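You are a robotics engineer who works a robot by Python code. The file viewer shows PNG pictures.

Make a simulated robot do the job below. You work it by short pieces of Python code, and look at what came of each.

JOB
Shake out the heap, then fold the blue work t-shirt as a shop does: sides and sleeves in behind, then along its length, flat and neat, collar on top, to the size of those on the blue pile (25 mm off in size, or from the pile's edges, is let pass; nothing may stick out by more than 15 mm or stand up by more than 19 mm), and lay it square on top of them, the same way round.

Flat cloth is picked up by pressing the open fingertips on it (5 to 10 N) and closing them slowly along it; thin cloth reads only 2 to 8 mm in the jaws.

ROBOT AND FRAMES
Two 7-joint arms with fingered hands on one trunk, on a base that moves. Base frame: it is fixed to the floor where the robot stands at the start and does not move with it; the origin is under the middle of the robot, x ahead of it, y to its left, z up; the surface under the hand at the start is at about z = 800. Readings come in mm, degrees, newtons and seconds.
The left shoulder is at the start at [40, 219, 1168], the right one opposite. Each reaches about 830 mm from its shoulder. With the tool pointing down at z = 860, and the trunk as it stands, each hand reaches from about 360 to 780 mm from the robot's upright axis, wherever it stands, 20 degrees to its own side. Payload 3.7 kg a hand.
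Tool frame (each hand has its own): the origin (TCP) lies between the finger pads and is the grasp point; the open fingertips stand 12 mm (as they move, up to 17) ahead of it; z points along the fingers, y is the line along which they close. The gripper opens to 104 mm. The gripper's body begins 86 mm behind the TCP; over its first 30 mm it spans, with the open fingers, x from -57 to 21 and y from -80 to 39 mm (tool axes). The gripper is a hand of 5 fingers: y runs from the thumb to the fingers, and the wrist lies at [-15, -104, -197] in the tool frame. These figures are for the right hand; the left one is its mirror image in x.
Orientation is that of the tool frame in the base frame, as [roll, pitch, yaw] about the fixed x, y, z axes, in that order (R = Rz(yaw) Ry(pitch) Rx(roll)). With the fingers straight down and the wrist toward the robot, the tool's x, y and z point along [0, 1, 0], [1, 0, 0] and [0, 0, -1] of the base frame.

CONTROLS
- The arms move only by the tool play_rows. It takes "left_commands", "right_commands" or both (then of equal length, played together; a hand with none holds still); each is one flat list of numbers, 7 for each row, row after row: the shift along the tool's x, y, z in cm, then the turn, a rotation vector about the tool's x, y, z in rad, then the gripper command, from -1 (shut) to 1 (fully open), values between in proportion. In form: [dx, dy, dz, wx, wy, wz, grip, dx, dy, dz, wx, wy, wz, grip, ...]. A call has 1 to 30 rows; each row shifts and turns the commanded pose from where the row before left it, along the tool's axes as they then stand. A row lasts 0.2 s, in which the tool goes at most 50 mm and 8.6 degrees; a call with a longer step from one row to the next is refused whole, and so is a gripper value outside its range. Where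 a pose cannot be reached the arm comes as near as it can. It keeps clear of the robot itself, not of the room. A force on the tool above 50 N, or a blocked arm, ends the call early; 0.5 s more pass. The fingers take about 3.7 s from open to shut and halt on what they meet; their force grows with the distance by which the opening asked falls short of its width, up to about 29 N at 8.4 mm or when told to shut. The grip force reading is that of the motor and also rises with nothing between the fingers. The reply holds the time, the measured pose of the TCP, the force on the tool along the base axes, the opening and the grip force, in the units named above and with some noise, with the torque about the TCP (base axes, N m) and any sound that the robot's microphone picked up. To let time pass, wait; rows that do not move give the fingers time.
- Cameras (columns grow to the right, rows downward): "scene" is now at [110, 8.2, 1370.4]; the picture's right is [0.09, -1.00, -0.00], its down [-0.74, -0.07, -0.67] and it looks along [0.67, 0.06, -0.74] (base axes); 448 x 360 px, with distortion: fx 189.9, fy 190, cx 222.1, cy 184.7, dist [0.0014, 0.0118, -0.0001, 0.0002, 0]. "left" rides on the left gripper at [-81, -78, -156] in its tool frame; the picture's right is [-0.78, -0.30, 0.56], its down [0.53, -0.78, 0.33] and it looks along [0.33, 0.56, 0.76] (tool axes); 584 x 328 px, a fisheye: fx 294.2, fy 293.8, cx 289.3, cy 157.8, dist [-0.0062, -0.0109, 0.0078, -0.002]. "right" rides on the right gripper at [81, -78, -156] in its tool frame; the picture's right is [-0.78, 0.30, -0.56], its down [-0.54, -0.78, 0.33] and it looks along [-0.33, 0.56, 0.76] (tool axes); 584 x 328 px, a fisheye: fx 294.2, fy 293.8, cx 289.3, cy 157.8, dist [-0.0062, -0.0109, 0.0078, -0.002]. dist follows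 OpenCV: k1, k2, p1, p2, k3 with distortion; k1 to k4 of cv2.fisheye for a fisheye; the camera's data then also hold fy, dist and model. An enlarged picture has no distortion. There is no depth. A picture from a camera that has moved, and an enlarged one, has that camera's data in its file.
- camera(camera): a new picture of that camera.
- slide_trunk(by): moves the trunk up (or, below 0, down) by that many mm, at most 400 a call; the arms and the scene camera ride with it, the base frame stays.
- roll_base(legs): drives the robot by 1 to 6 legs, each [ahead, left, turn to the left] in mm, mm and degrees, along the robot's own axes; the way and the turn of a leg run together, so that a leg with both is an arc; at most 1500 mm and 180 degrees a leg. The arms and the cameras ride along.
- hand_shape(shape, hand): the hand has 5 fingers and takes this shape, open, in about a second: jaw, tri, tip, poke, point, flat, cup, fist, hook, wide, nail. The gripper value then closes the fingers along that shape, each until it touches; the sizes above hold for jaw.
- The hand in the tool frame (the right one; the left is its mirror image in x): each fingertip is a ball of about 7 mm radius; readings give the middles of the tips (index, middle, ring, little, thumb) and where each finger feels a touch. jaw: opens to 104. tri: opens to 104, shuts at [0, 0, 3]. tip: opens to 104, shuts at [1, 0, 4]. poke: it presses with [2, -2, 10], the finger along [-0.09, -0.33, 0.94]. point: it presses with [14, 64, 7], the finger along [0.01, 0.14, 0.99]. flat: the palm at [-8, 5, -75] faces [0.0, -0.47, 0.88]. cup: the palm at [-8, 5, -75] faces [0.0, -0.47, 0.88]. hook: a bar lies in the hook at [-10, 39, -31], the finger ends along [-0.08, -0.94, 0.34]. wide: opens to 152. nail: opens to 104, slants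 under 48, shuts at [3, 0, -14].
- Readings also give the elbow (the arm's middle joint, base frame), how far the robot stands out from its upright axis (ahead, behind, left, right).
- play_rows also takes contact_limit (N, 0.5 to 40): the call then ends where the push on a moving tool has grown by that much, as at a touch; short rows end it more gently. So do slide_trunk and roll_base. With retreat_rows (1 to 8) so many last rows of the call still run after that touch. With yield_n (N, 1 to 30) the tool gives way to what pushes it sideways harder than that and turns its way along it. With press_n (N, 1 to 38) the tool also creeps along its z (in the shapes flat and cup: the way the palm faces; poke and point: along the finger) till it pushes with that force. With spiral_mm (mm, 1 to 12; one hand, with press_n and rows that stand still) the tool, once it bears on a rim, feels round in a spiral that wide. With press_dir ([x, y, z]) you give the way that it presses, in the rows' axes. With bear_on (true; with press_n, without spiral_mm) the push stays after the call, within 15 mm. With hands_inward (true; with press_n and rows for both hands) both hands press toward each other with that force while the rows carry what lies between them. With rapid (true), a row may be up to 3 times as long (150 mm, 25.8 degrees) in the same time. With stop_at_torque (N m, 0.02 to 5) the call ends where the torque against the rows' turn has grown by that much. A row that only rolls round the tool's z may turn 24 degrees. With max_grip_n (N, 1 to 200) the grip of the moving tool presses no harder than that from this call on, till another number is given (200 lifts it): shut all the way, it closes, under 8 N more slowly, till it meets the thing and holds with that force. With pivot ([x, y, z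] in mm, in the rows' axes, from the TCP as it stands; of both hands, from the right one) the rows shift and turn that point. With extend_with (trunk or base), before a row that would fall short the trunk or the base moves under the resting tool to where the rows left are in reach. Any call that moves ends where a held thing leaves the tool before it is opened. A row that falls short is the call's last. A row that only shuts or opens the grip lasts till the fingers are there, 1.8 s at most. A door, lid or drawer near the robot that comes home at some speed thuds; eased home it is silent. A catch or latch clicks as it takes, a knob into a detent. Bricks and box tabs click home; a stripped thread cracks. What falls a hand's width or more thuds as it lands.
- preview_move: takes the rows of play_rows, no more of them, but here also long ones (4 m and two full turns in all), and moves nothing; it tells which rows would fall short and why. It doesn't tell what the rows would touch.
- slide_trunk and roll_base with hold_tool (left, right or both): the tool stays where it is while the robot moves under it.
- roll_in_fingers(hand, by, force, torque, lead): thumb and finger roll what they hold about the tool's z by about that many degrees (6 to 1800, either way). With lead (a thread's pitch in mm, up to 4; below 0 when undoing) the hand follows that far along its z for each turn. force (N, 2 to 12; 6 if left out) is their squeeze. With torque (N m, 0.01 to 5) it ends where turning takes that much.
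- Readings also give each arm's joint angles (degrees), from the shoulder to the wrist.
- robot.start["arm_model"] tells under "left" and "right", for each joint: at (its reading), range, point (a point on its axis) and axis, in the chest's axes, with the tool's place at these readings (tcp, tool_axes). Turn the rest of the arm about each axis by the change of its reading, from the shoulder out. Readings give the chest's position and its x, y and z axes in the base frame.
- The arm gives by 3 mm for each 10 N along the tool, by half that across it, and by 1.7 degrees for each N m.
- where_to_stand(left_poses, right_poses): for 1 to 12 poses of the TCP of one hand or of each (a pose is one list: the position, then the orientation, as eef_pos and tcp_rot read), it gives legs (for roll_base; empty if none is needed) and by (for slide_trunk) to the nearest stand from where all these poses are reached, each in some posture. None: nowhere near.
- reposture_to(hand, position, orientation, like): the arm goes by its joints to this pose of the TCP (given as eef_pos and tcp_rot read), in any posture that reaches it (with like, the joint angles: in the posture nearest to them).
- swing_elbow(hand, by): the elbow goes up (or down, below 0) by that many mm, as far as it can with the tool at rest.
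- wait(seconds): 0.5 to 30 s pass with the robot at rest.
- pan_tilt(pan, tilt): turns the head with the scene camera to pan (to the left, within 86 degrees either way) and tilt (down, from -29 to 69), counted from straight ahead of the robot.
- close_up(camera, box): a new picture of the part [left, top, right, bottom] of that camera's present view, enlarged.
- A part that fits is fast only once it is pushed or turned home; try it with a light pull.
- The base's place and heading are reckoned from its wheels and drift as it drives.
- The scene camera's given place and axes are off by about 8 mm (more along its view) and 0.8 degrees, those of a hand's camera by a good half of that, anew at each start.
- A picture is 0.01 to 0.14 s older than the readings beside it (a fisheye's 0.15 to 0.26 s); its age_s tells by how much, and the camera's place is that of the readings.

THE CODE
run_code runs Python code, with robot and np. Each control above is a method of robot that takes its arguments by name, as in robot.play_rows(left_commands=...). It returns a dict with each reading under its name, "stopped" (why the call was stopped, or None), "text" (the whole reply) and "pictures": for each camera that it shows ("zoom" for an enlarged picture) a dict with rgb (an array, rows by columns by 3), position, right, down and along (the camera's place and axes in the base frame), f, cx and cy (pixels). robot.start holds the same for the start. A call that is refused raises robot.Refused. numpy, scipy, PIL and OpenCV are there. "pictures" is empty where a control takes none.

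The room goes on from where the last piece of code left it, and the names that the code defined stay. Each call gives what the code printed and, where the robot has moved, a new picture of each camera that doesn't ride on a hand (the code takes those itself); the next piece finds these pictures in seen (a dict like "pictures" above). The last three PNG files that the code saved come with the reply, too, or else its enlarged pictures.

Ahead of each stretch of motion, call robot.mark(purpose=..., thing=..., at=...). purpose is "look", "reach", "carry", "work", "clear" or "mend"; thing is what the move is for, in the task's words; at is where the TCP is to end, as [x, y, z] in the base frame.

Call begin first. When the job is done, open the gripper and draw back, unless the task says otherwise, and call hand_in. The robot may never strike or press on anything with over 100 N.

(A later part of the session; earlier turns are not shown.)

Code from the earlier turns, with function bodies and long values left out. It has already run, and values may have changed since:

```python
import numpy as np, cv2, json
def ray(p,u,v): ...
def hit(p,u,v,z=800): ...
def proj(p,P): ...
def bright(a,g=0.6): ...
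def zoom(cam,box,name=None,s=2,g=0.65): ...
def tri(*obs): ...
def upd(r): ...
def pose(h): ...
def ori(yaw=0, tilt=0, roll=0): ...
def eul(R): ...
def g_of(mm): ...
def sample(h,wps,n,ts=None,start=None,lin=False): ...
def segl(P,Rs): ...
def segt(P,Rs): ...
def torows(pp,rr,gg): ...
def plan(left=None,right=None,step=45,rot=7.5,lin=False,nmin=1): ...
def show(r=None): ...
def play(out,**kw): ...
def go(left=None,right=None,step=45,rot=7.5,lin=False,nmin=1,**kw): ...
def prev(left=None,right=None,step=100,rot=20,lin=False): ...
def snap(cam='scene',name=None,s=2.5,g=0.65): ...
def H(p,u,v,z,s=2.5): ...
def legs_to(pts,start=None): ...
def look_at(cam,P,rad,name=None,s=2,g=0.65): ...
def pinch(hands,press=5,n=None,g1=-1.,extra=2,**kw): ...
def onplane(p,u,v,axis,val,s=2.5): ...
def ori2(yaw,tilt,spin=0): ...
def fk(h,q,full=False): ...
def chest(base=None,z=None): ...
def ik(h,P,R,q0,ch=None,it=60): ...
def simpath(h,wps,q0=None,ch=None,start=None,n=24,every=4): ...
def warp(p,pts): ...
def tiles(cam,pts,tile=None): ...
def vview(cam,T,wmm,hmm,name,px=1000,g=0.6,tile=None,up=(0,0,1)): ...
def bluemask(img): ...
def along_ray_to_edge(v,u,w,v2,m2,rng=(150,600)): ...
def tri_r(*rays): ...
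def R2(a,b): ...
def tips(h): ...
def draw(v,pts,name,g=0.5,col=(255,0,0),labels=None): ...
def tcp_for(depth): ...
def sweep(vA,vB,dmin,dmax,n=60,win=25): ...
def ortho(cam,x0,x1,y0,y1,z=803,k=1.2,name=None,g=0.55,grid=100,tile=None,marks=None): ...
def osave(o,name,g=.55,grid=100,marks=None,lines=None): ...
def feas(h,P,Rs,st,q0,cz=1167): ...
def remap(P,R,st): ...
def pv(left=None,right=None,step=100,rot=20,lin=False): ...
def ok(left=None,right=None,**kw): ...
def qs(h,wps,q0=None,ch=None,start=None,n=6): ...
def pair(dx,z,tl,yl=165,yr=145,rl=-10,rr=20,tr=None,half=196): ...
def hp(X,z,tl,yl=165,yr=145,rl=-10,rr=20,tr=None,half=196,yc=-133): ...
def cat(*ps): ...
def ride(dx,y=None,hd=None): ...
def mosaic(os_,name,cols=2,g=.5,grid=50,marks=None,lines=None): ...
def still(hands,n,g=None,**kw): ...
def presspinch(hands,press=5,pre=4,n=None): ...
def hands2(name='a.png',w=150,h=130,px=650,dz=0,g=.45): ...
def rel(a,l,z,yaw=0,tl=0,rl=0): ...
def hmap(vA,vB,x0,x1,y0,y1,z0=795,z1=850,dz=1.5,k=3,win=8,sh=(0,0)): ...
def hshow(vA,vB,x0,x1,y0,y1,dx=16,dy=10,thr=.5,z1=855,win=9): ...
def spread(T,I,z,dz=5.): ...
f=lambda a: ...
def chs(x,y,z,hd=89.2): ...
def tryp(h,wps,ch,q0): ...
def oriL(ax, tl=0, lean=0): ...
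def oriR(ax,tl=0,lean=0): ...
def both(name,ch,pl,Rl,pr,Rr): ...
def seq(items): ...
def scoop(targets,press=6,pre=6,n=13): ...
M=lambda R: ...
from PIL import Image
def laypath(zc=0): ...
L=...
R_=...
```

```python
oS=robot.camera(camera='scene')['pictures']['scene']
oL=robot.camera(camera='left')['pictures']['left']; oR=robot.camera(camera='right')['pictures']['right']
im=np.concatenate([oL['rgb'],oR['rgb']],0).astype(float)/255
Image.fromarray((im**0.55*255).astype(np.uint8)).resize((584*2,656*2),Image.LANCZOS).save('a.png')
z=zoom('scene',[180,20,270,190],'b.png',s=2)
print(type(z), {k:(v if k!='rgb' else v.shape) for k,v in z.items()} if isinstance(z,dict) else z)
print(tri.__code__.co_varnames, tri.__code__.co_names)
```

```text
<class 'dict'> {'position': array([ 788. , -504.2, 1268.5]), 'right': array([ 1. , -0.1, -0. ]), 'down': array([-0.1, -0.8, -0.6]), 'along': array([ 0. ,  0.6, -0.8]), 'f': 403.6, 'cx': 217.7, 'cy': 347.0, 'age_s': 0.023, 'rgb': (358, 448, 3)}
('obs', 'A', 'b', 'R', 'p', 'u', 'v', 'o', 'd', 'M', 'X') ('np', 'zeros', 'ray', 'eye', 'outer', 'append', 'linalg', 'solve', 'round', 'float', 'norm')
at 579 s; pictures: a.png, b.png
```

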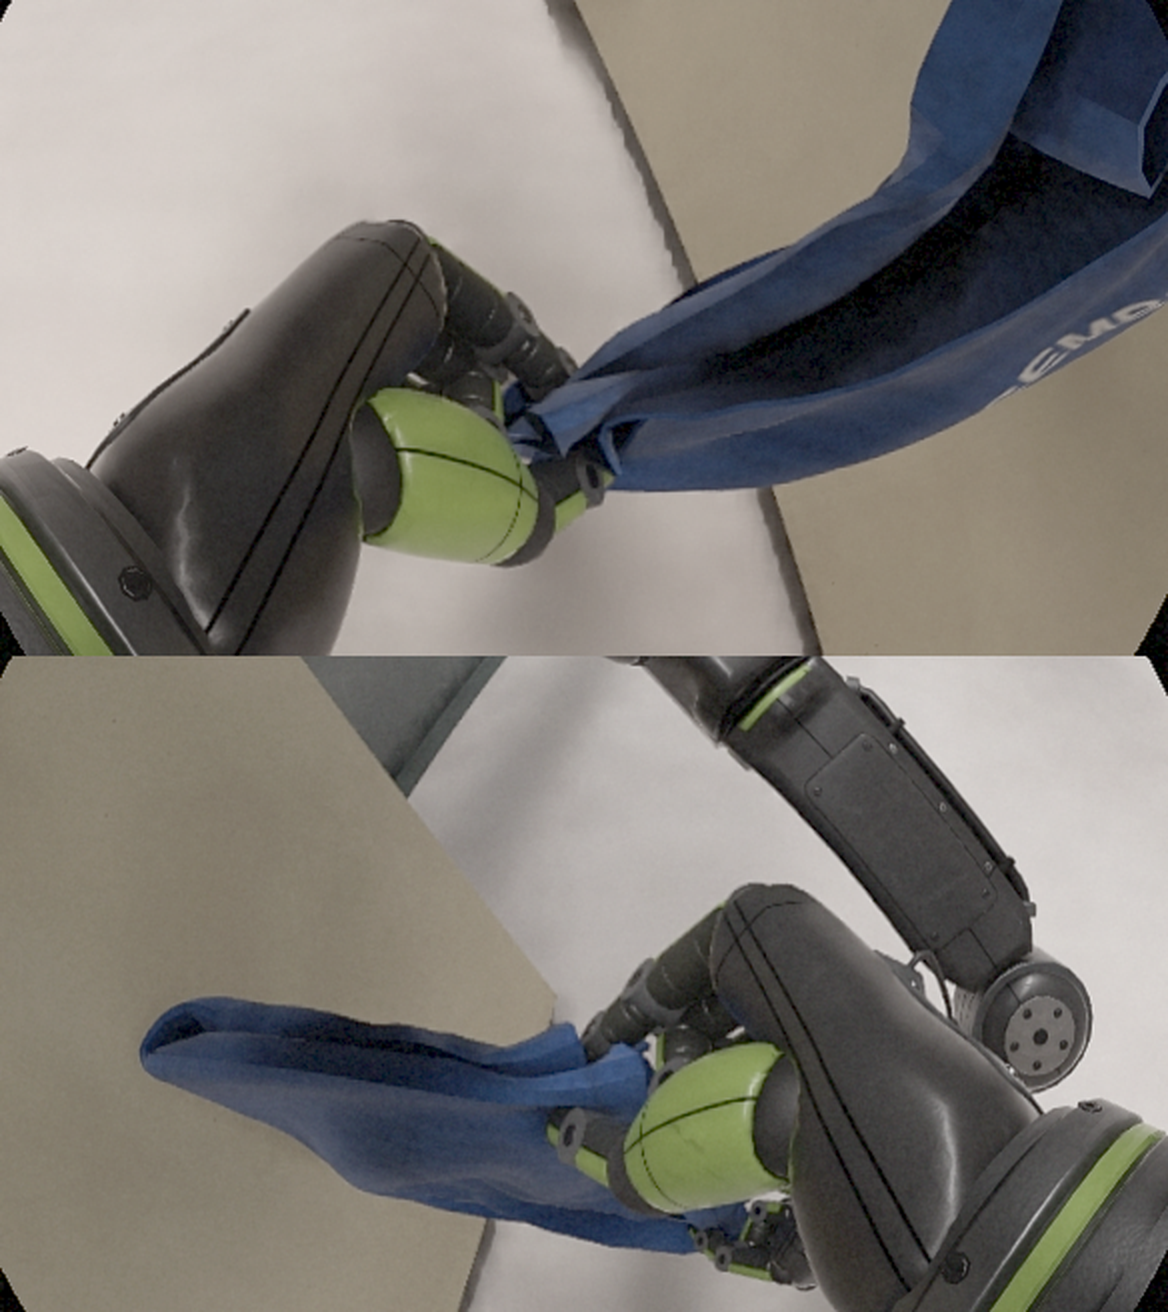

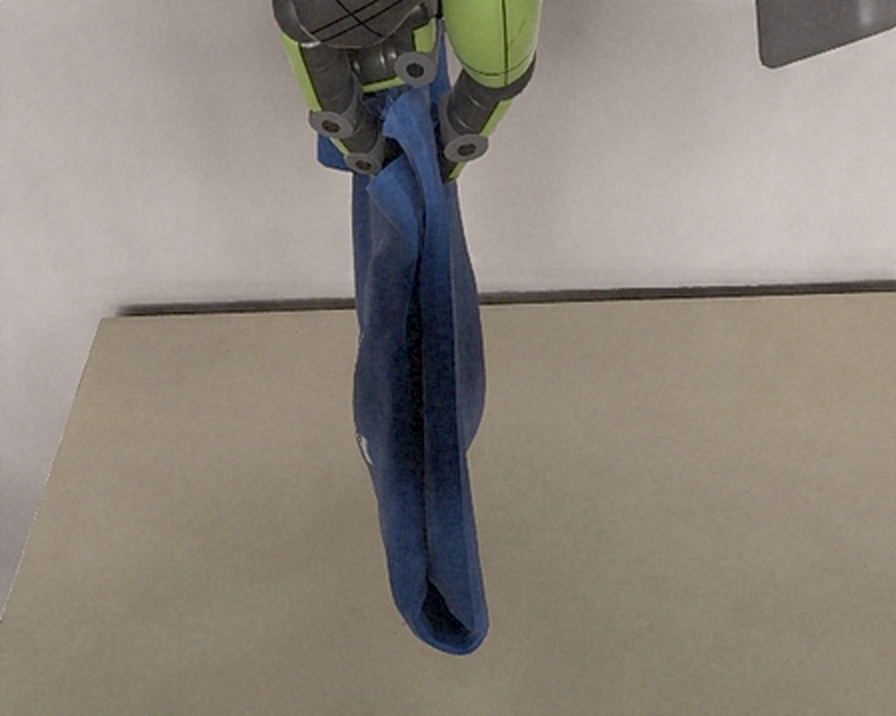

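```python
print(oR['position'],oL['position'])
print(tri((z,465/2,655/2),(oR,141/2,(1052-656)/2)))
print('near shoulder corner',tri((z,372/2,180/2),(oR,570/2,(1025-656)/2)))
print('near hem corner',tri((z,385/2,132/2),(oR,625/2,(1045-656)/2)))
for zz in (820,830,840): print(zz, hit(z,465/2,655/2,zz), hit(oR,141/2,(1052-656)/2,zz))
print(tips('left')[[0,4]],tips('right')[[0,4]])
```

```text
[ 865.  -314.5 1223.9] [ 748.2 -101.3 1220.8]
(array([ 835.8, -157.3,  813.2]), [1.5, 1.5])
near shoulder corner (array([ 787.4, -157.1, 1127.2]), [3.4, 3.4])
near hem corner (array([ 793.4, -158.2, 1146.5]), [5.9, 5.9])
820 [ 833.8 -161.6  820. ] [ 837.6 -160.6  820. ]
830 [ 832.7 -169.3  830. ] [ 838.3 -164.4  830. ]
840 [ 831.7 -176.9  840. ] [ 838.9 -168.2  840. ]
[[ 814.7   63.7 1129.2]
 [ 796.7   61.1 1132.6]] [[ 796.5 -151.8 1132.6]
 [ 815.2 -153.6 1136.2]]
at 579 s; pictures: none, as the robot has not moved
```

```python
robot.mark(purpose='carry',thing='folded blue t-shirt to the blue pile',at=[1470,55,1180])
upd(robot.slide_trunk(by=45))
lg=legs_to([(1390,-612,82)])
print(lg)
r=upd(robot.roll_base(legs=lg))
show()
snap('scene','b.png')
hands2('a.png',w=700,h=600,px=700,dz=-200)
```

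```text
[[62.82646502780625, -605.7652933547794, -3.799999999999997]]
L p=[1472.2   56.1 1179.3] rot=[-179.5  -32.9   94.6] F=[-0.4  0.  -0.9] open=7.7 gf=12.8 elbow=[1215.  -229.9 1185. ]
   q=[ 99.1   6.8 -49.   49.8  69.7 -79.5 -49.9]
R p=[1461.2 -158.8 1181.7] rot=[-179.9   32.9  -99.4] F=[ 1.5 -0.1 -0.6] open=6.0 gf=12.8 elbow=[1765.1 -312.  1169. ]
   q=[ 96.4  20.3 -49.8 103.4  80.6 -89.1 -17.1]
t=584.2 base=[1412.7, -606.2, 82.7] chest=[1413.2, -605.1, 1121.2] out=[690.0, 370.0, 320.0, 390.0] head=[-0.1, 55.0] stopped=None
at 586 s; pictures: scene, b.png, a.png
```

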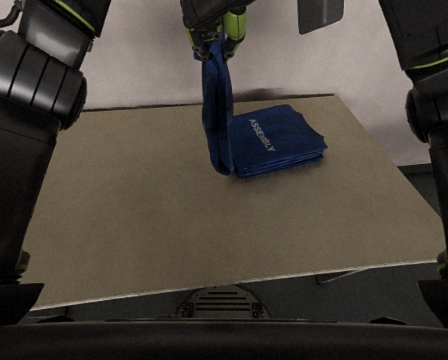

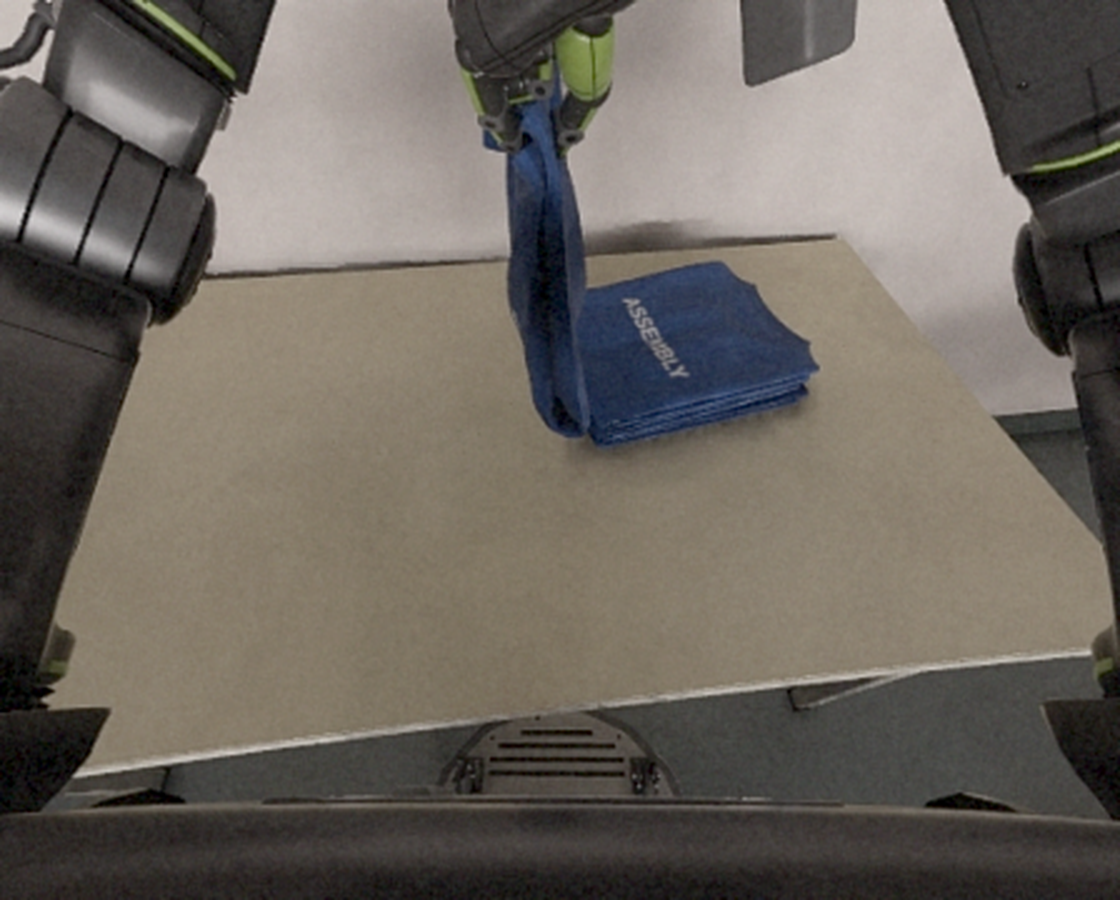

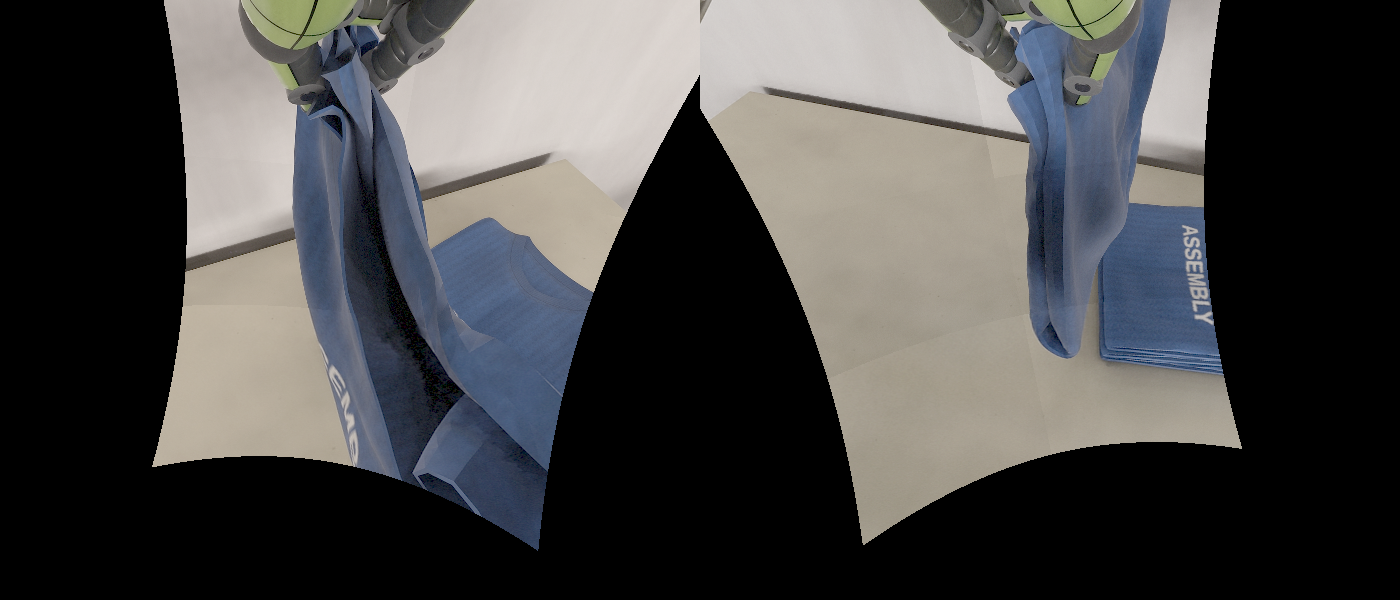

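```python
o1=ortho('scene',1450,1900,-200,250,z=846,k=2.2,name='a.png',grid=50)
o2=ortho('right',1450,1900,-200,250,z=846,k=2.2,name='b.png',grid=50)
o3=ortho('left',1450,1900,-200,250,z=846,k=2.2,name='c.png',grid=50)
print(type(o1))
```

```text
<class 'dict'>
at 586 s; pictures: a.png, b.png, c.png
```

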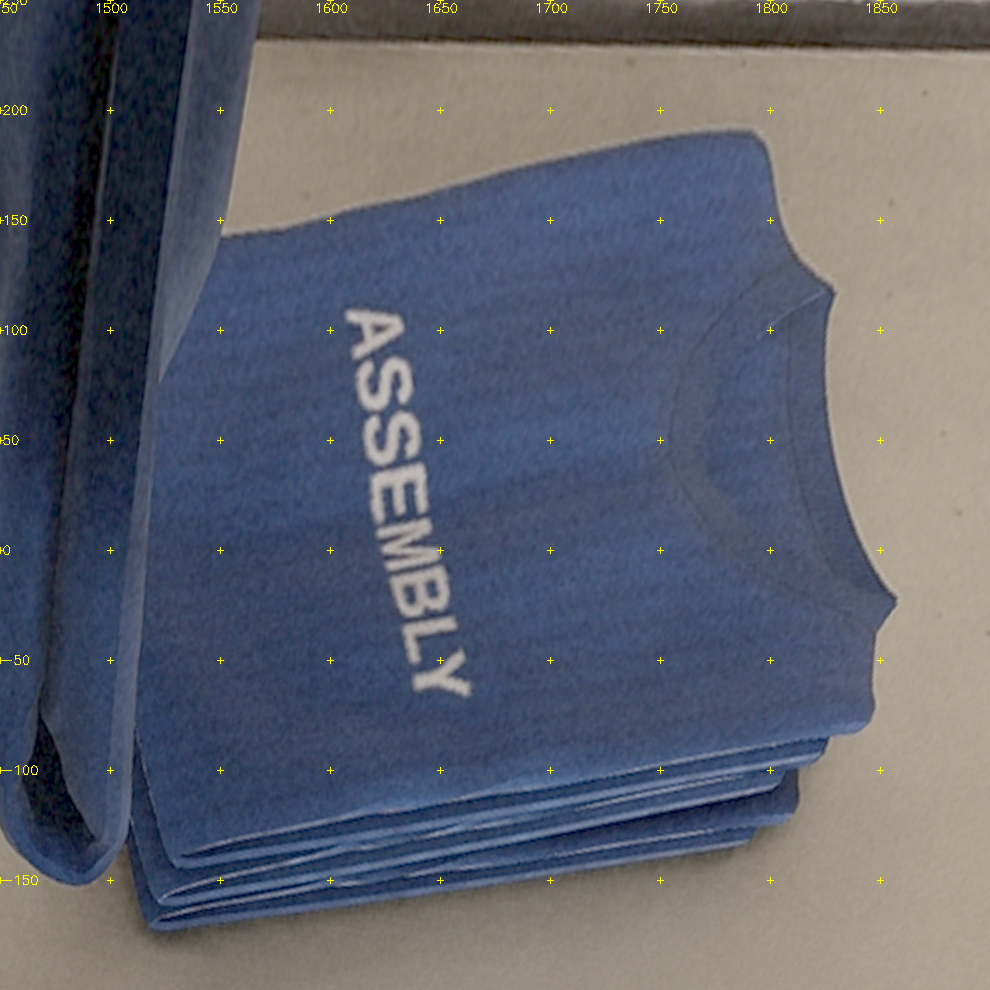

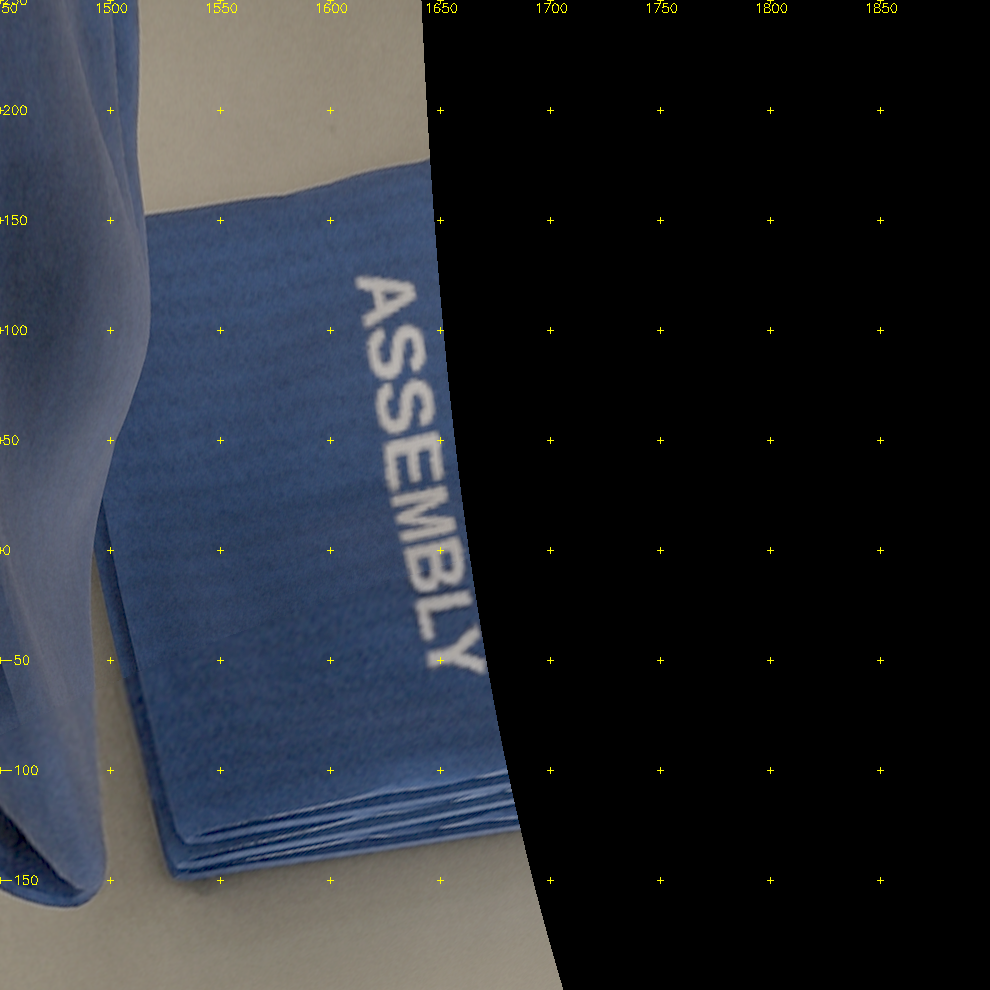

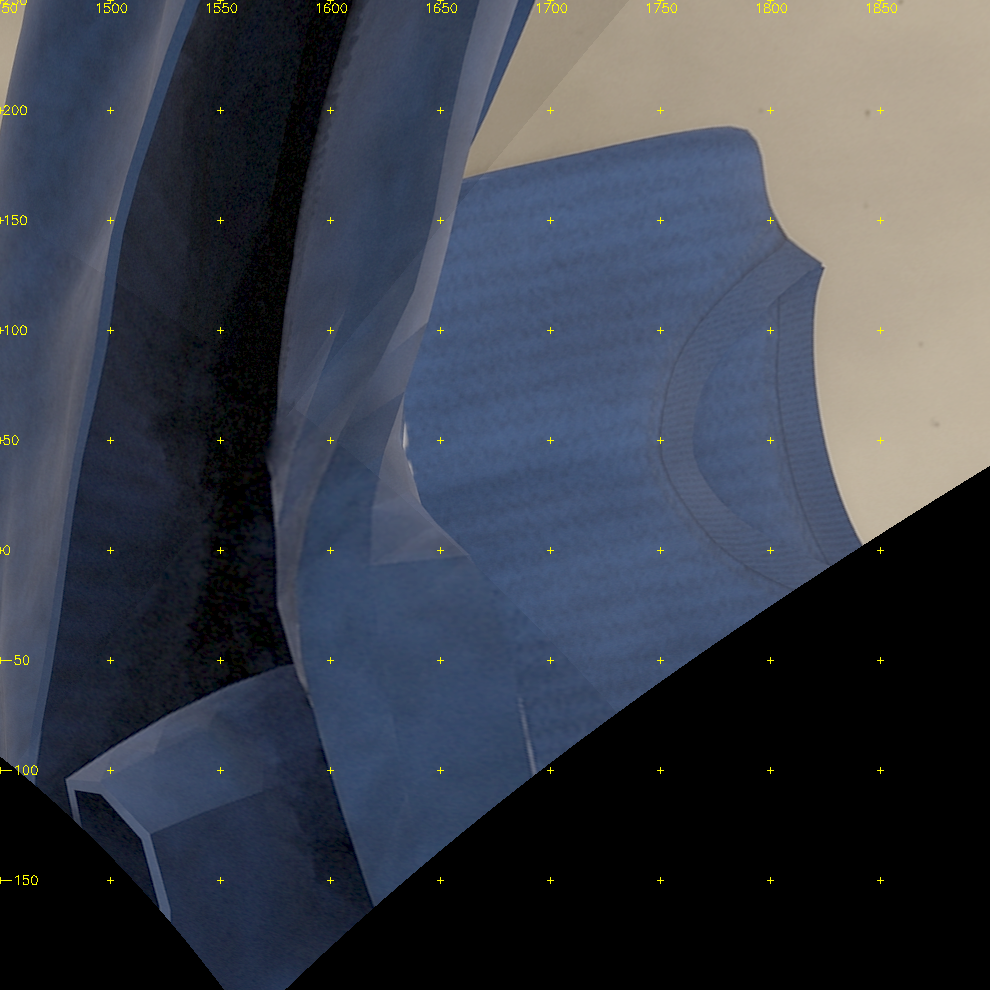

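```python
PO=np.array([1506,2,0.]); PA=10.6
PU=np.array([np.cos(np.radians(PA)),np.sin(np.radians(PA)),0]); PV=np.array([-PU[1],PU[0],0])
def PP(u,v,z): return PO+PU*u+PV*v+np.array([0,0,z])
def UV(p): 
    d=np.array([p[0],p[1],0.])-PO; return np.round([d@PU,d@PV],1)
def laypath(axl=20,axr=5):
    out=[]
    for s,z,tl,tr in [(-30,1180,0,0),(-25,1120,0,0),(80,1050,-3,4),(190,965,-7,9),(281,875,-12,14)]:
        out.append((PP(s+3,115,z),oriL(axl,tl,33),PP(s-3,-99,z+3),oriR(axr,tr,33)))
    return out
for bx,by,hd,czs in [(1690,-608,82,[1121,1121,1121,1121,1121]),(1690,-608,80,[1121,1070,1070,1070,1070]),(1710,-608,80,[1121,1070,1070,1070,1070])]:
    print('base',bx,by,hd)
    seq([(str(i),chs(bx,by,cz,hd),*p) for i,(p,cz) in enumerate(zip(laypath(),czs))])
p=laypath()[0]
print(p[0],p[2])
print(ok(left=[(p[0],p[1],-1)],right=[(p[2],p[3],-1)]))
seq([('now',chs(1412.7,-606,1121,82.7),*p)])
```

```text
base 1690 -608 82
0      L [102, 34, -56, 43, 80, -80, -65] e0 elb[1355, -257, 1191] | R [107, -19, -60, 51, 82, -71, -41] e0 elb[1831, -310, 1217]
1      L [93, 38, -55, 55, 81, -74, -60] e0 elb[1331, -261, 1149] | R [99, -15, -65, 62, 78, -67, -36] e0 elb[1854, -295, 1178]
2      L [88, 28, -61, 55, 72, -66, -49] e0 elb[1385, -237, 1124] | R [86, 5, -65, 81, 79, -63, -42] e0 elb[1964, -289, 1106]
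3      L [86, 9, -67, 37, 64, -56, -45] e0 elb[1491, -224, 1106] | R [72, 21, -62, 86, 88, -57, -62] e0 elb[2049, -329, 1036]
4      L [83, -8, -90, 17, 75, -40, -39] e29 elb[1583, -244, 1083] | R [60, 28, -56, 76, 102, -58, -91] e0 elb[2081, -370, 986]
base 1690 -608 80
0      L [102, 37, -55, 47, 80, -80, -63] e0 elb[1349, -252, 1186] | R [107, -22, -59, 48, 83, -71, -43] e0 elb[1826, -320, 1218]
1      L [100, 38, -55, 49, 80, -80, -62] e0 elb[1347, -251, 1129] | R [106, -21, -60, 51, 83, -70, -42] e0 elb[1835, -315, 1161]
2      L [94, 29, -60, 53, 73, -71, -50] e0 elb[1393, -230, 1100] | R [91, 0, -61, 75, 82, -67, -44] e0 elb[1949, -295, 1085]
3      L [90, 12, -66, 39, 65, -62, -43] e0 elb[1487, -216, 1079] | R [76, 17, -58, 83, 89, -63, -61] e0 elb[2038, -325, 1008]
4      L [87, -13, -77, 2, 71, -47, -50] e30 elb[1625, -251, 1062] | R [64, 25, -53, 76, 100, -63, -86] e0 elb[2076, -365, 952]
base 1710 -608 80
0      L [102, 38, -55, 45, 81, -81, -66] e0 elb[1363, -255, 1187] | R [119, -23, -82, 42, 111, -59, -46] e0 elb[1835, -343, 1263]
1      L [100, 39, -55, 47, 81, -80, -65] e0 elb[1361, -254, 1129] | R [118, -21, -83, 45, 110, -58, -45] e0 elb[1844, -338, 1210]
2      L [93, 31, -60, 54, 74, -72, -51] e0 elb[1402, -233, 1098] | R [108, 1, -87, 72, 106, -48, -45] e0 elb[1973, -311, 1169]
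3      L [89, 15, -66, 43, 65, -62, -44] e0 elb[1489, -216, 1076] | R [93, 19, -85, 82, 109, -44, -62] e0 elb[2070, -324, 1092]
4      L [88, -12, -76, 3, 72, -48, -52] e21 elb[1635, -246, 1064] | R [78, 28, -78, 77, 119, -48, -89] e0 elb[2113, -355, 1014]
[1458.3  110.1 1180. ] [1491.8 -101.4 1183. ]
every row is in reach
True
now    L [108, -3, -62, 21, 73, -69, -50] e0 elb[1270, -251, 1228] | R [96, 24, -53, 86, 95, -82, -48] e0 elb[1784, -321, 1167]
at 586 s; pictures: scene
```

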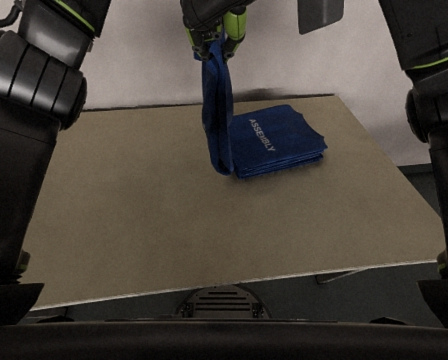

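```python
def both(lst):
    L=[];R_=[]
    for s,z,tl,tr,axl,axr in lst:
        L.append((PP(s+3,VL,z),oriL(axl,tl,33),-1)); R_.append((PP(s-3,VR,z+3),oriR(axr,tr,33),-1))
    return L,R_
VL,VR=112,-102
for end in [(60,1100,3,3,24,5),(100,1082,5,4,24,5),(130,1055,5,4,24,5)]:
    L,R_=both([(-48,1150,0,0,18,2),(-42,1112,0,0,20,5),(0,1110,0,0,22,5),end])
    print(end, ok(left=L,right=R_))
    seq([('e',chs(1412.7,-606,1121,82.7),L[-1][0],L[-1][1],R_[-1][0],R_[-1][1])])
    for bx in (1740,1770):
        seq([('b%d'%bx,chs(bx,-606,1121,80),L[-1][0],L[-1][1],R_[-1][0],R_[-1][1])])
```

```text
left hand would fall short: row 3 (row 3: the arm is stretched; short by 16.0 mm and 1.0 degrees; the last pose is in reach with the trunk moved by 50.0 mm
(60, 1100, 3, 3, 24, 5) False
e      L [101, -14, -68, 14, 72, -55, -43] e11 elb[1331, -260, 1189] | R [83, 37, -50, 90, 100, -78, -62] e0 elb[1847, -362, 1104]
b1740  L [90, 40, -56, 60, 78, -69, -52] e0 elb[1386, -249, 1132] | R [94, -11, -64, 67, 79, -65, -40] e0 elb[1940, -292, 1151]
b1770  L [89, 42, -54, 59, 79, -70, -56] e0 elb[1405, -255, 1131] | R [95, -16, -64, 61, 78, -64, -41] e0 elb[1941, -296, 1157]
left hand would fall short: row 3 (row 3: the arm is stretched; short by 55.0 mm and 3.0 degrees; no clear posture reaches the last pose from here; it does with the base 71.0 mm ahead and -71.0 to the left; it does with the tool turned by [27.0, -9.0, -10.0] degrees about the base axes
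(100, 1082, 5, 4, 24, 5) False
e      L [98, -17, -71, 13, 72, -50, -41] e30 elb[1345, -264, 1172] | R [80, 41, -49, 87, 103, -78, -70] e0 elb[1862, -377, 1092]
b1740  L [87, 37, -56, 61, 76, -65, -50] e0 elb[1402, -241, 1122] | R [90, -4, -64, 73, 80, -64, -43] e0 elb[1979, -291, 1130]
b1770  L [87, 40, -55, 60, 78, -66, -54] e0 elb[1418, -248, 1121] | R [91, -9, -64, 68, 79, -63, -42] e0 elb[1981, -291, 1136]
left hand would fall short: row 3, 4 (row 3: the arm is stretched; short by 20.0 mm and 1.0 degrees; no clear posture reaches the last pose from here; it does with the base 71.0 mm ahead and -71.0 to the left
(130, 1055, 5, 4, 24, 5) False
e      L [95, -18, -75, 13, 72, -46, -38] e48 elb[1355, -266, 1152] | R [76, 44, -48, 85, 104, -78, -76] e0 elb[1872, -390, 1079]
b1740  L [85, 34, -58, 61, 74, -62, -48] e0 elb[1416, -236, 1110] | R [86, 1, -64, 78, 80, -63, -44] e0 elb[2006, -294, 1109]
b1770  L [85, 37, -57, 61, 76, -63, -51] e0 elb[1431, -242, 1109] | R [87, -3, -65, 74, 78, -62, -43] e0 elb[2010, -291, 1114]
at 586 s; pictures: scene
```

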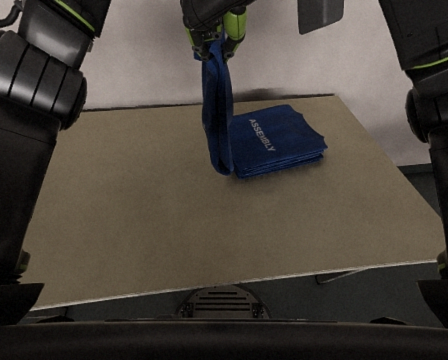

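```python
for bx,by,hd,cz in [(1760,-604,80,1121),(1760,-604,80,1060),(1790,-604,80,1060),(1790,-606,77,1060)]:
    print(bx,by,hd,cz)
    it=[]
    for nm,e in [('end-12',(281,872,-12,14,24,5)),('end-25',(281,872,-25,25,24,5)),('rel',(340,872,-5,10,24,5))]:
        L,R_=both([e]); it.append((nm,chs(bx,by,cz,hd),L[0][0],L[0][1],R_[0][0],R_[0][1]))
    seq(it)
```

```text
1760 -604 80 1121
end-12 L [82, -4, -70, 12, 61, -46, -45] e0 elb[1645, -228, 1085] | R [60, 19, -59, 76, 94, -54, -83] e0 elb[2113, -354, 979]
end-25 L [83, -7, -84, 12, 60, -55, -33] e30 elb[1662, -234, 1086] | R [57, 16, -53, 68, 107, -60, -100] e0 elb[2102, -358, 964]
rel    L [82, -6, -86, 12, 80, -38, -46] e22 elb[1658, -234, 1078] | R [62, 24, -59, 75, 96, -56, -86] e0 elb[2139, -363, 991]
1760 -604 80 1060
end-12 L [87, 0, -70, 20, 61, -54, -42] e0 elb[1626, -221, 1050] | R [66, 19, -58, 79, 94, -58, -77] e0 elb[2118, -342, 946]
end-25 L [89, -12, -79, 2, 61, -58, -41] e27 elb[1687, -243, 1061] | R [62, 17, -52, 72, 106, -62, -92] e0 elb[2109, -347, 928]
rel    L [88, -11, -78, 2, 79, -44, -54] e16 elb[1683, -241, 1055] | R [67, 24, -58, 78, 96, -61, -80] e0 elb[2143, -352, 957]
1790 -604 80 1060
end-12 L [85, 7, -71, 31, 60, -56, -39] e0 elb[1614, -214, 1040] | R [67, 16, -60, 78, 92, -56, -74] e0 elb[2130, -334, 947]
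end-25 L [89, -5, -80, 12, 60, -60, -38] e17 elb[1680, -228, 1058] | R [62, 14, -53, 71, 104, -59, -90] e0 elb[2123, -340, 928]
rel    L [87, -5, -73, 10, 73, -46, -52] e2 elb[1679, -228, 1054] | R [68, 21, -59, 78, 94, -59, -76] e0 elb[2158, -343, 958]
1790 -606 77 1060
end-12 L [84, 14, -71, 39, 58, -58, -35] e0 elb[1597, -205, 1034] | R [68, 11, -60, 74, 93, -57, -77] e0 elb[2120, -342, 950]
end-25 L [90, -6, -77, 2, 61, -59, -44] e8 elb[1708, -228, 1066] | R [64, 9, -54, 66, 104, -61, -92] e0 elb[2112, -347, 932]
rel    L [89, -5, -67, 2, 71, -46, -57] e4 elb[1702, -226, 1063] | R [69, 16, -60, 73, 94, -60, -79] e0 elb[2148, -351, 960]
at 586 s; pictures: none, as the robot has not moved
```

```python
L,R_=both([(-48,1160,0,0,16,2),(-40,1113,1,0,20,5)])
L2,R2=both([(-48,1160,0,0,16,2),(-40,1113,1,0,20,5),(0,1112,4,2,23,5),(35,1108,6,3,25,5)])
print(ok(left=L2,right=R2))
if ok(left=L,right=R_):
    robot.mark(purpose='carry',thing='folded blue t-shirt onto the blue pile',at=[float(x) for x in L[-1][0]])
    go(left=L,right=R_,step=14,rot=3)
    show()
    o1=ortho('scene',1400,1850,-220,230,z=846,k=2.0,name='a.png',grid=50)
    o2=ortho('right',1400,1850,-220,230,z=846,k=2.0,name='b.png',grid=50)
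    hands2('c.png',w=600,h=600,px=700,dz=-180)
```

```text
every row is in reach
True
every row is in reach
L p=[1446.5  104.3 1112. ] rot=[179. -33. 110.] F=[-0.5 -0.2 -0.7] open=7.6 gf=12.9 elbow=[1210.9 -224.1 1149. ]
   q=[ 92.8   7.7 -53.1  49.6  59.  -71.2 -38.6]
R p=[1480.5 -106.1 1116.4] rot=[-180.   33.  -85.] F=[ 0.9  0.2 -0.7] open=6.0 gf=12.5 elbow=[1782.  -318.1 1104.9]
   q=[ 84.1  23.7 -48.   96.2  85.6 -82.  -44.7]
t=588.3 base=[1410.0, -605.4, 82.7] chest=[1409.7, -604.7, 1121.2] out=[740.0, 370.0, 330.0, 410.0] head=[-0.1, 55.0] stopped=None
at 589 s; pictures: scene, a.png, b.png, c.png
```

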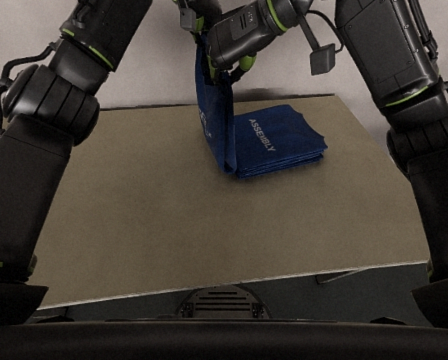

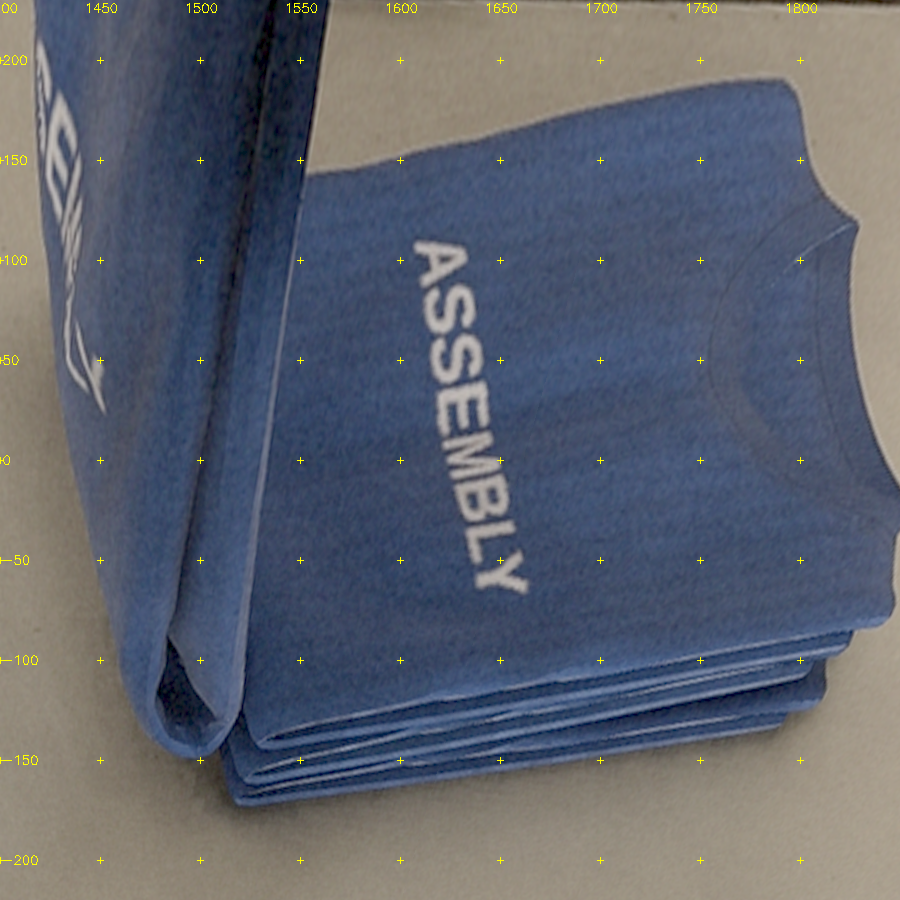

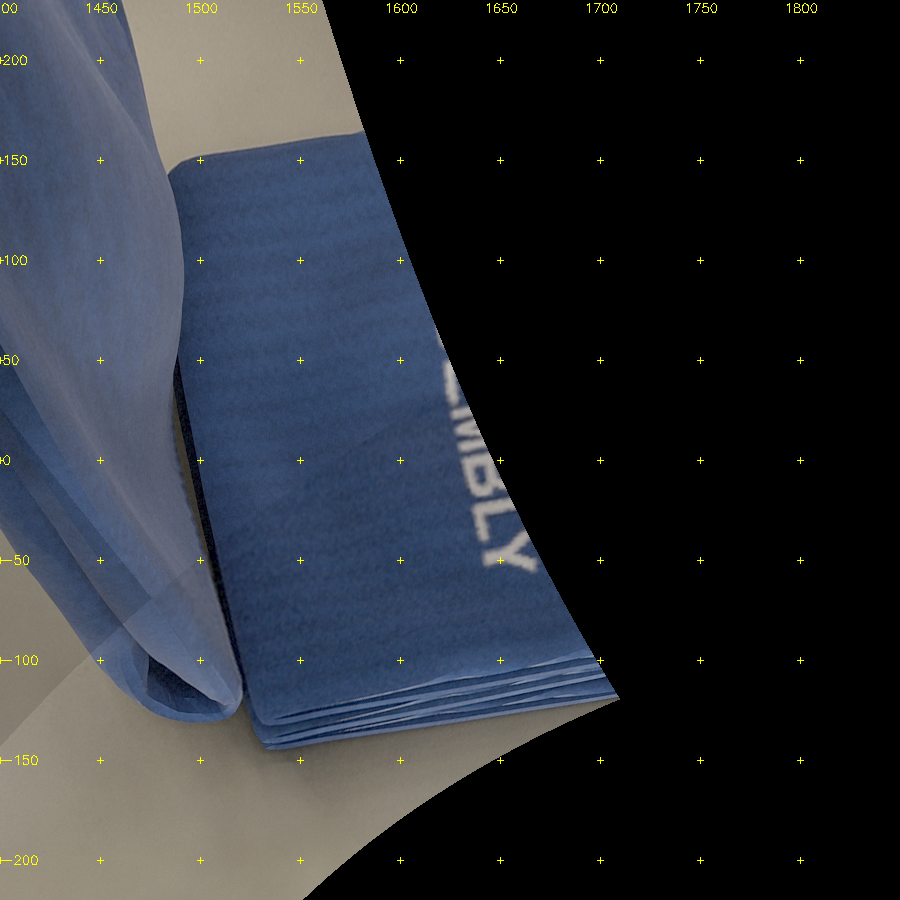

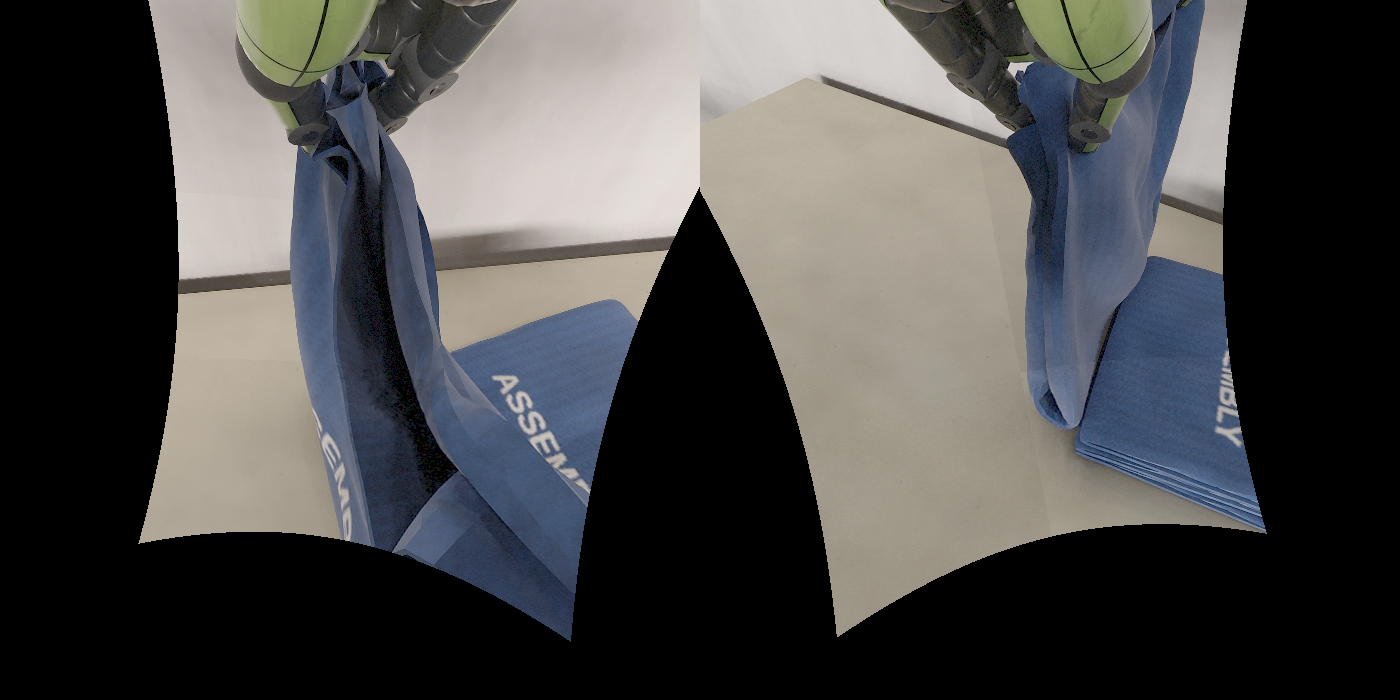

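```python
VL,VR=110,-104
L,R_=both([(0,1112,4,2,23,5),(35,1108,6,3,25,5)])
if ok(left=L,right=R_):
    robot.mark(purpose='carry',thing='folded blue t-shirt onto the blue pile',at=[float(x) for x in L[-1][0]])
    go(left=L,right=R_,step=12,rot=3)
    show()
    pl,Rl=pose('left'); pr,Rr=pose('right')
    seq([('b%d'%bx,chs(bx,-606,1121,hd),pl,Rl,pr,Rr) for bx,hd in [(1500,82),(1600,81.5),(1700,81),(1750,80.5)]])
    hands2('c.png',w=600,h=600,px=700,dz=-180)
    o1=ortho('scene',1400,2100,-520,230,z=799,k=1.3,name='a.png',grid=50)
```

```text
every row is in reach
L p=[1523.8  117.7 1109. ] rot=[173.9 -33.2 114.8] F=[-0.5 -0.4 -0.7] open=7.7 gf=13.2 elbow=[1280.1 -237.9 1170.9]
   q=[ 97.1  -4.9 -57.5  31.7  59.8 -60.  -37.1]
R p=[1556.8  -94.4 1110.6] rot=[176.9  33.1 -85.3] F=[ 0.5  0.2 -0.4] open=6.0 gf=13.1 elbow=[1821.9 -344.8 1086.1]
   q=[ 79.6  32.1 -42.1  93.3  92.6 -83.3 -56.7]
t=590.9 base=[1409.9, -605.4, 82.7] chest=[1410.4, -604.8, 1121.1] out=[760.0, 370.0, 280.0, 460.0] head=[-0.1, 55.0] stopped=None
b1500  L [94, 13, -63, 51, 67, -63, -35] e0 elb[1277, -223, 1156] | R [87, 24, -55, 92, 91, -73, -48] e0 elb[1876, -322, 1118]
b1600  L [92, 28, -60, 61, 72, -65, -40] e0 elb[1301, -233, 1141] | R [90, 10, -60, 85, 84, -70, -41] e0 elb[1905, -296, 1135]
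b1700  L [90, 39, -56, 62, 79, -68, -51] e0 elb[1345, -252, 1133] | R [94, -6, -64, 72, 80, -66, -38] e0 elb[1920, -288, 1154]
b1750  L [89, 44, -54, 60, 82, -69, -57] e0 elb[1375, -262, 1131] | R [96, -15, -65, 62, 79, -64, -39] e0 elb[1921, -295, 1164]
at 591 s; pictures: scene, c.png, a.png
```

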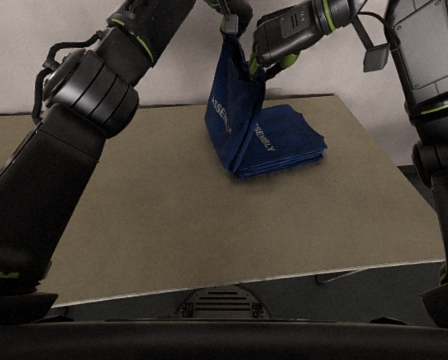

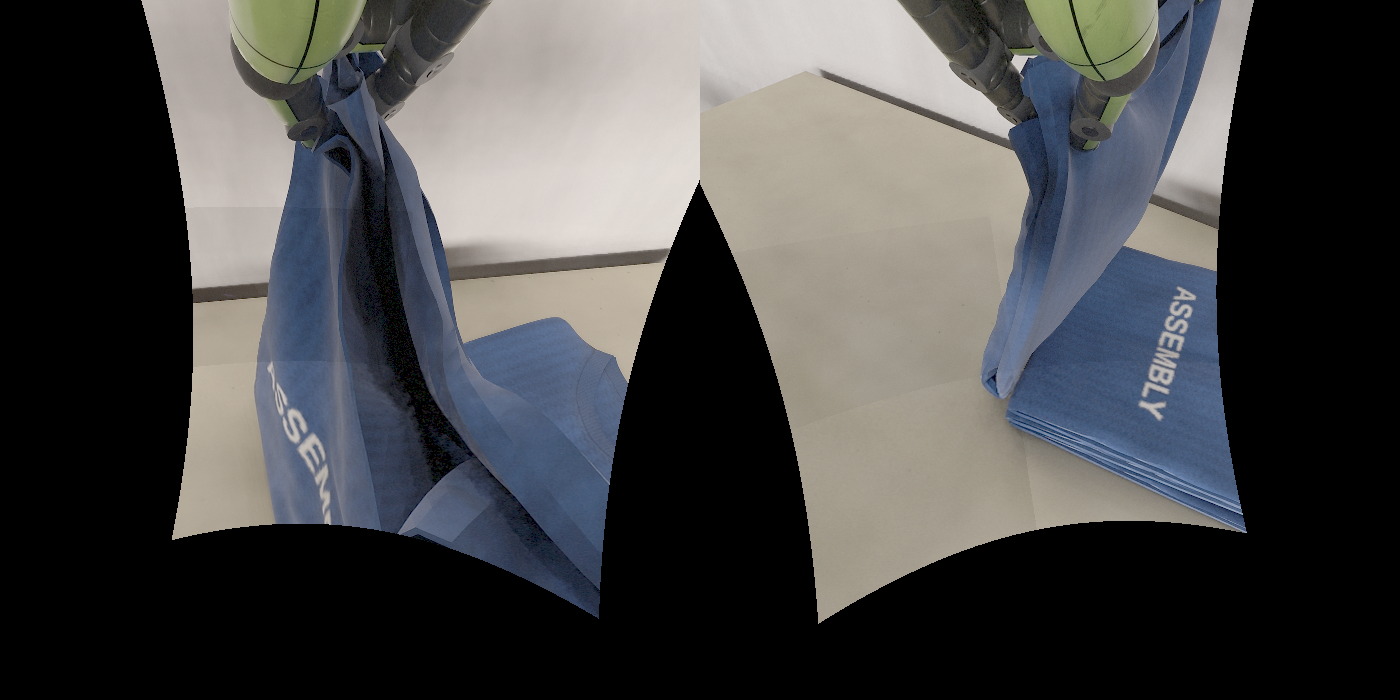

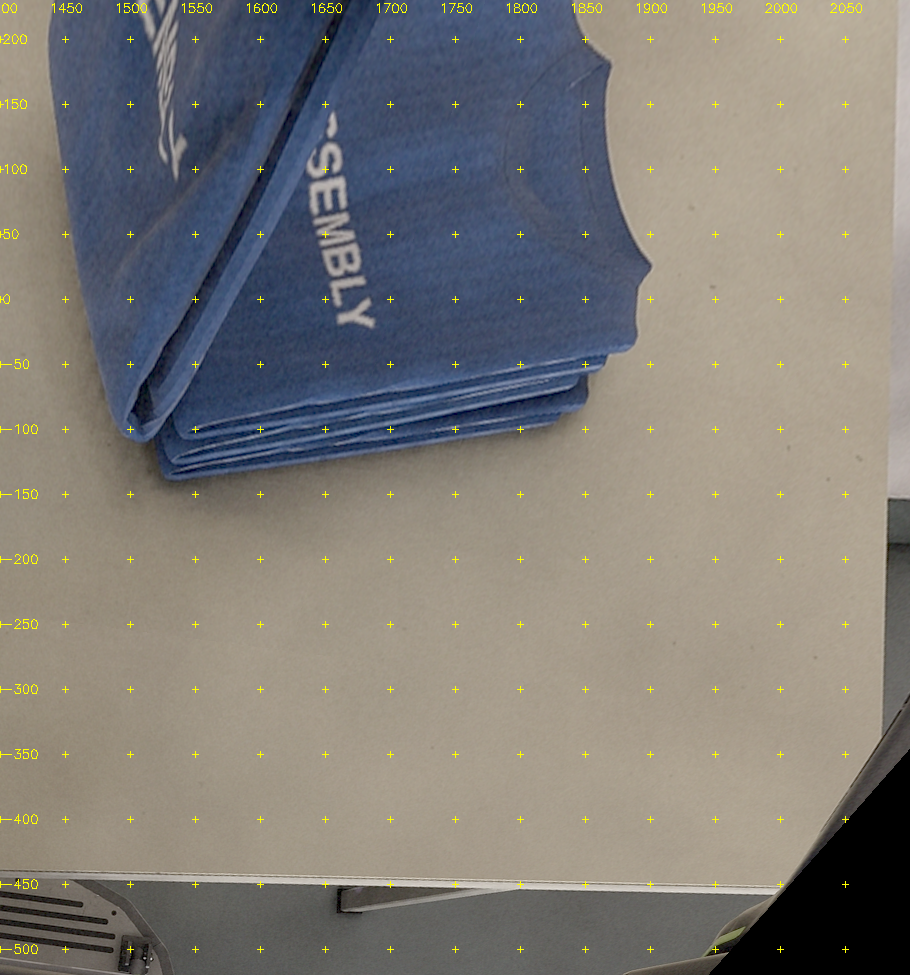

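```python
robot.mark(purpose='carry',thing='folded blue t-shirt onto the blue pile',at=[float(x) for x in pose('left')[0]])
lg=legs_to([(1750,-604,80.5)])
print(lg)
r=upd(robot.roll_base(legs=lg,hold_tool='both'))
show()
o1=ortho('scene',1420,1900,-220,250,z=846,k=2.0,name='a.png',grid=50)
hands2('c.png',w=600,h=600,px=700,dz=-180)
```

```text
[[51.07095657151429, -336.2676611391314, -2.200000000000003]]
L p=[1531.2  114.4 1108. ] rot=[173.7 -32.8 114.8] F=[-0.4 -0.1 -0.8] open=7.7 gf=13.1 elbow=[1387.  -259.9 1118.2]
   q=[ 85.8  42.7 -46.1  62.5  77.  -72.7 -56.2]
R p=[1563.3  -97.1 1110.8] rot=[177.   33.3 -85.4] F=[ 1.4 -0.2 -0.4] open=5.9 gf=12.7 elbow=[1921.9 -297.  1146. ]
   q=[ 92.5 -17.  -58.5  63.8  71.6 -68.5 -38.8]
t=598.8 base=[1758.8, -610.9, 80.3] chest=[1754.2, -607.5, 1121.5] out=[700.0, 370.0, 500.0, 280.0] head=[-0.1, 55.0] stopped=None
at 599 s; pictures: scene, a.png, c.png
```

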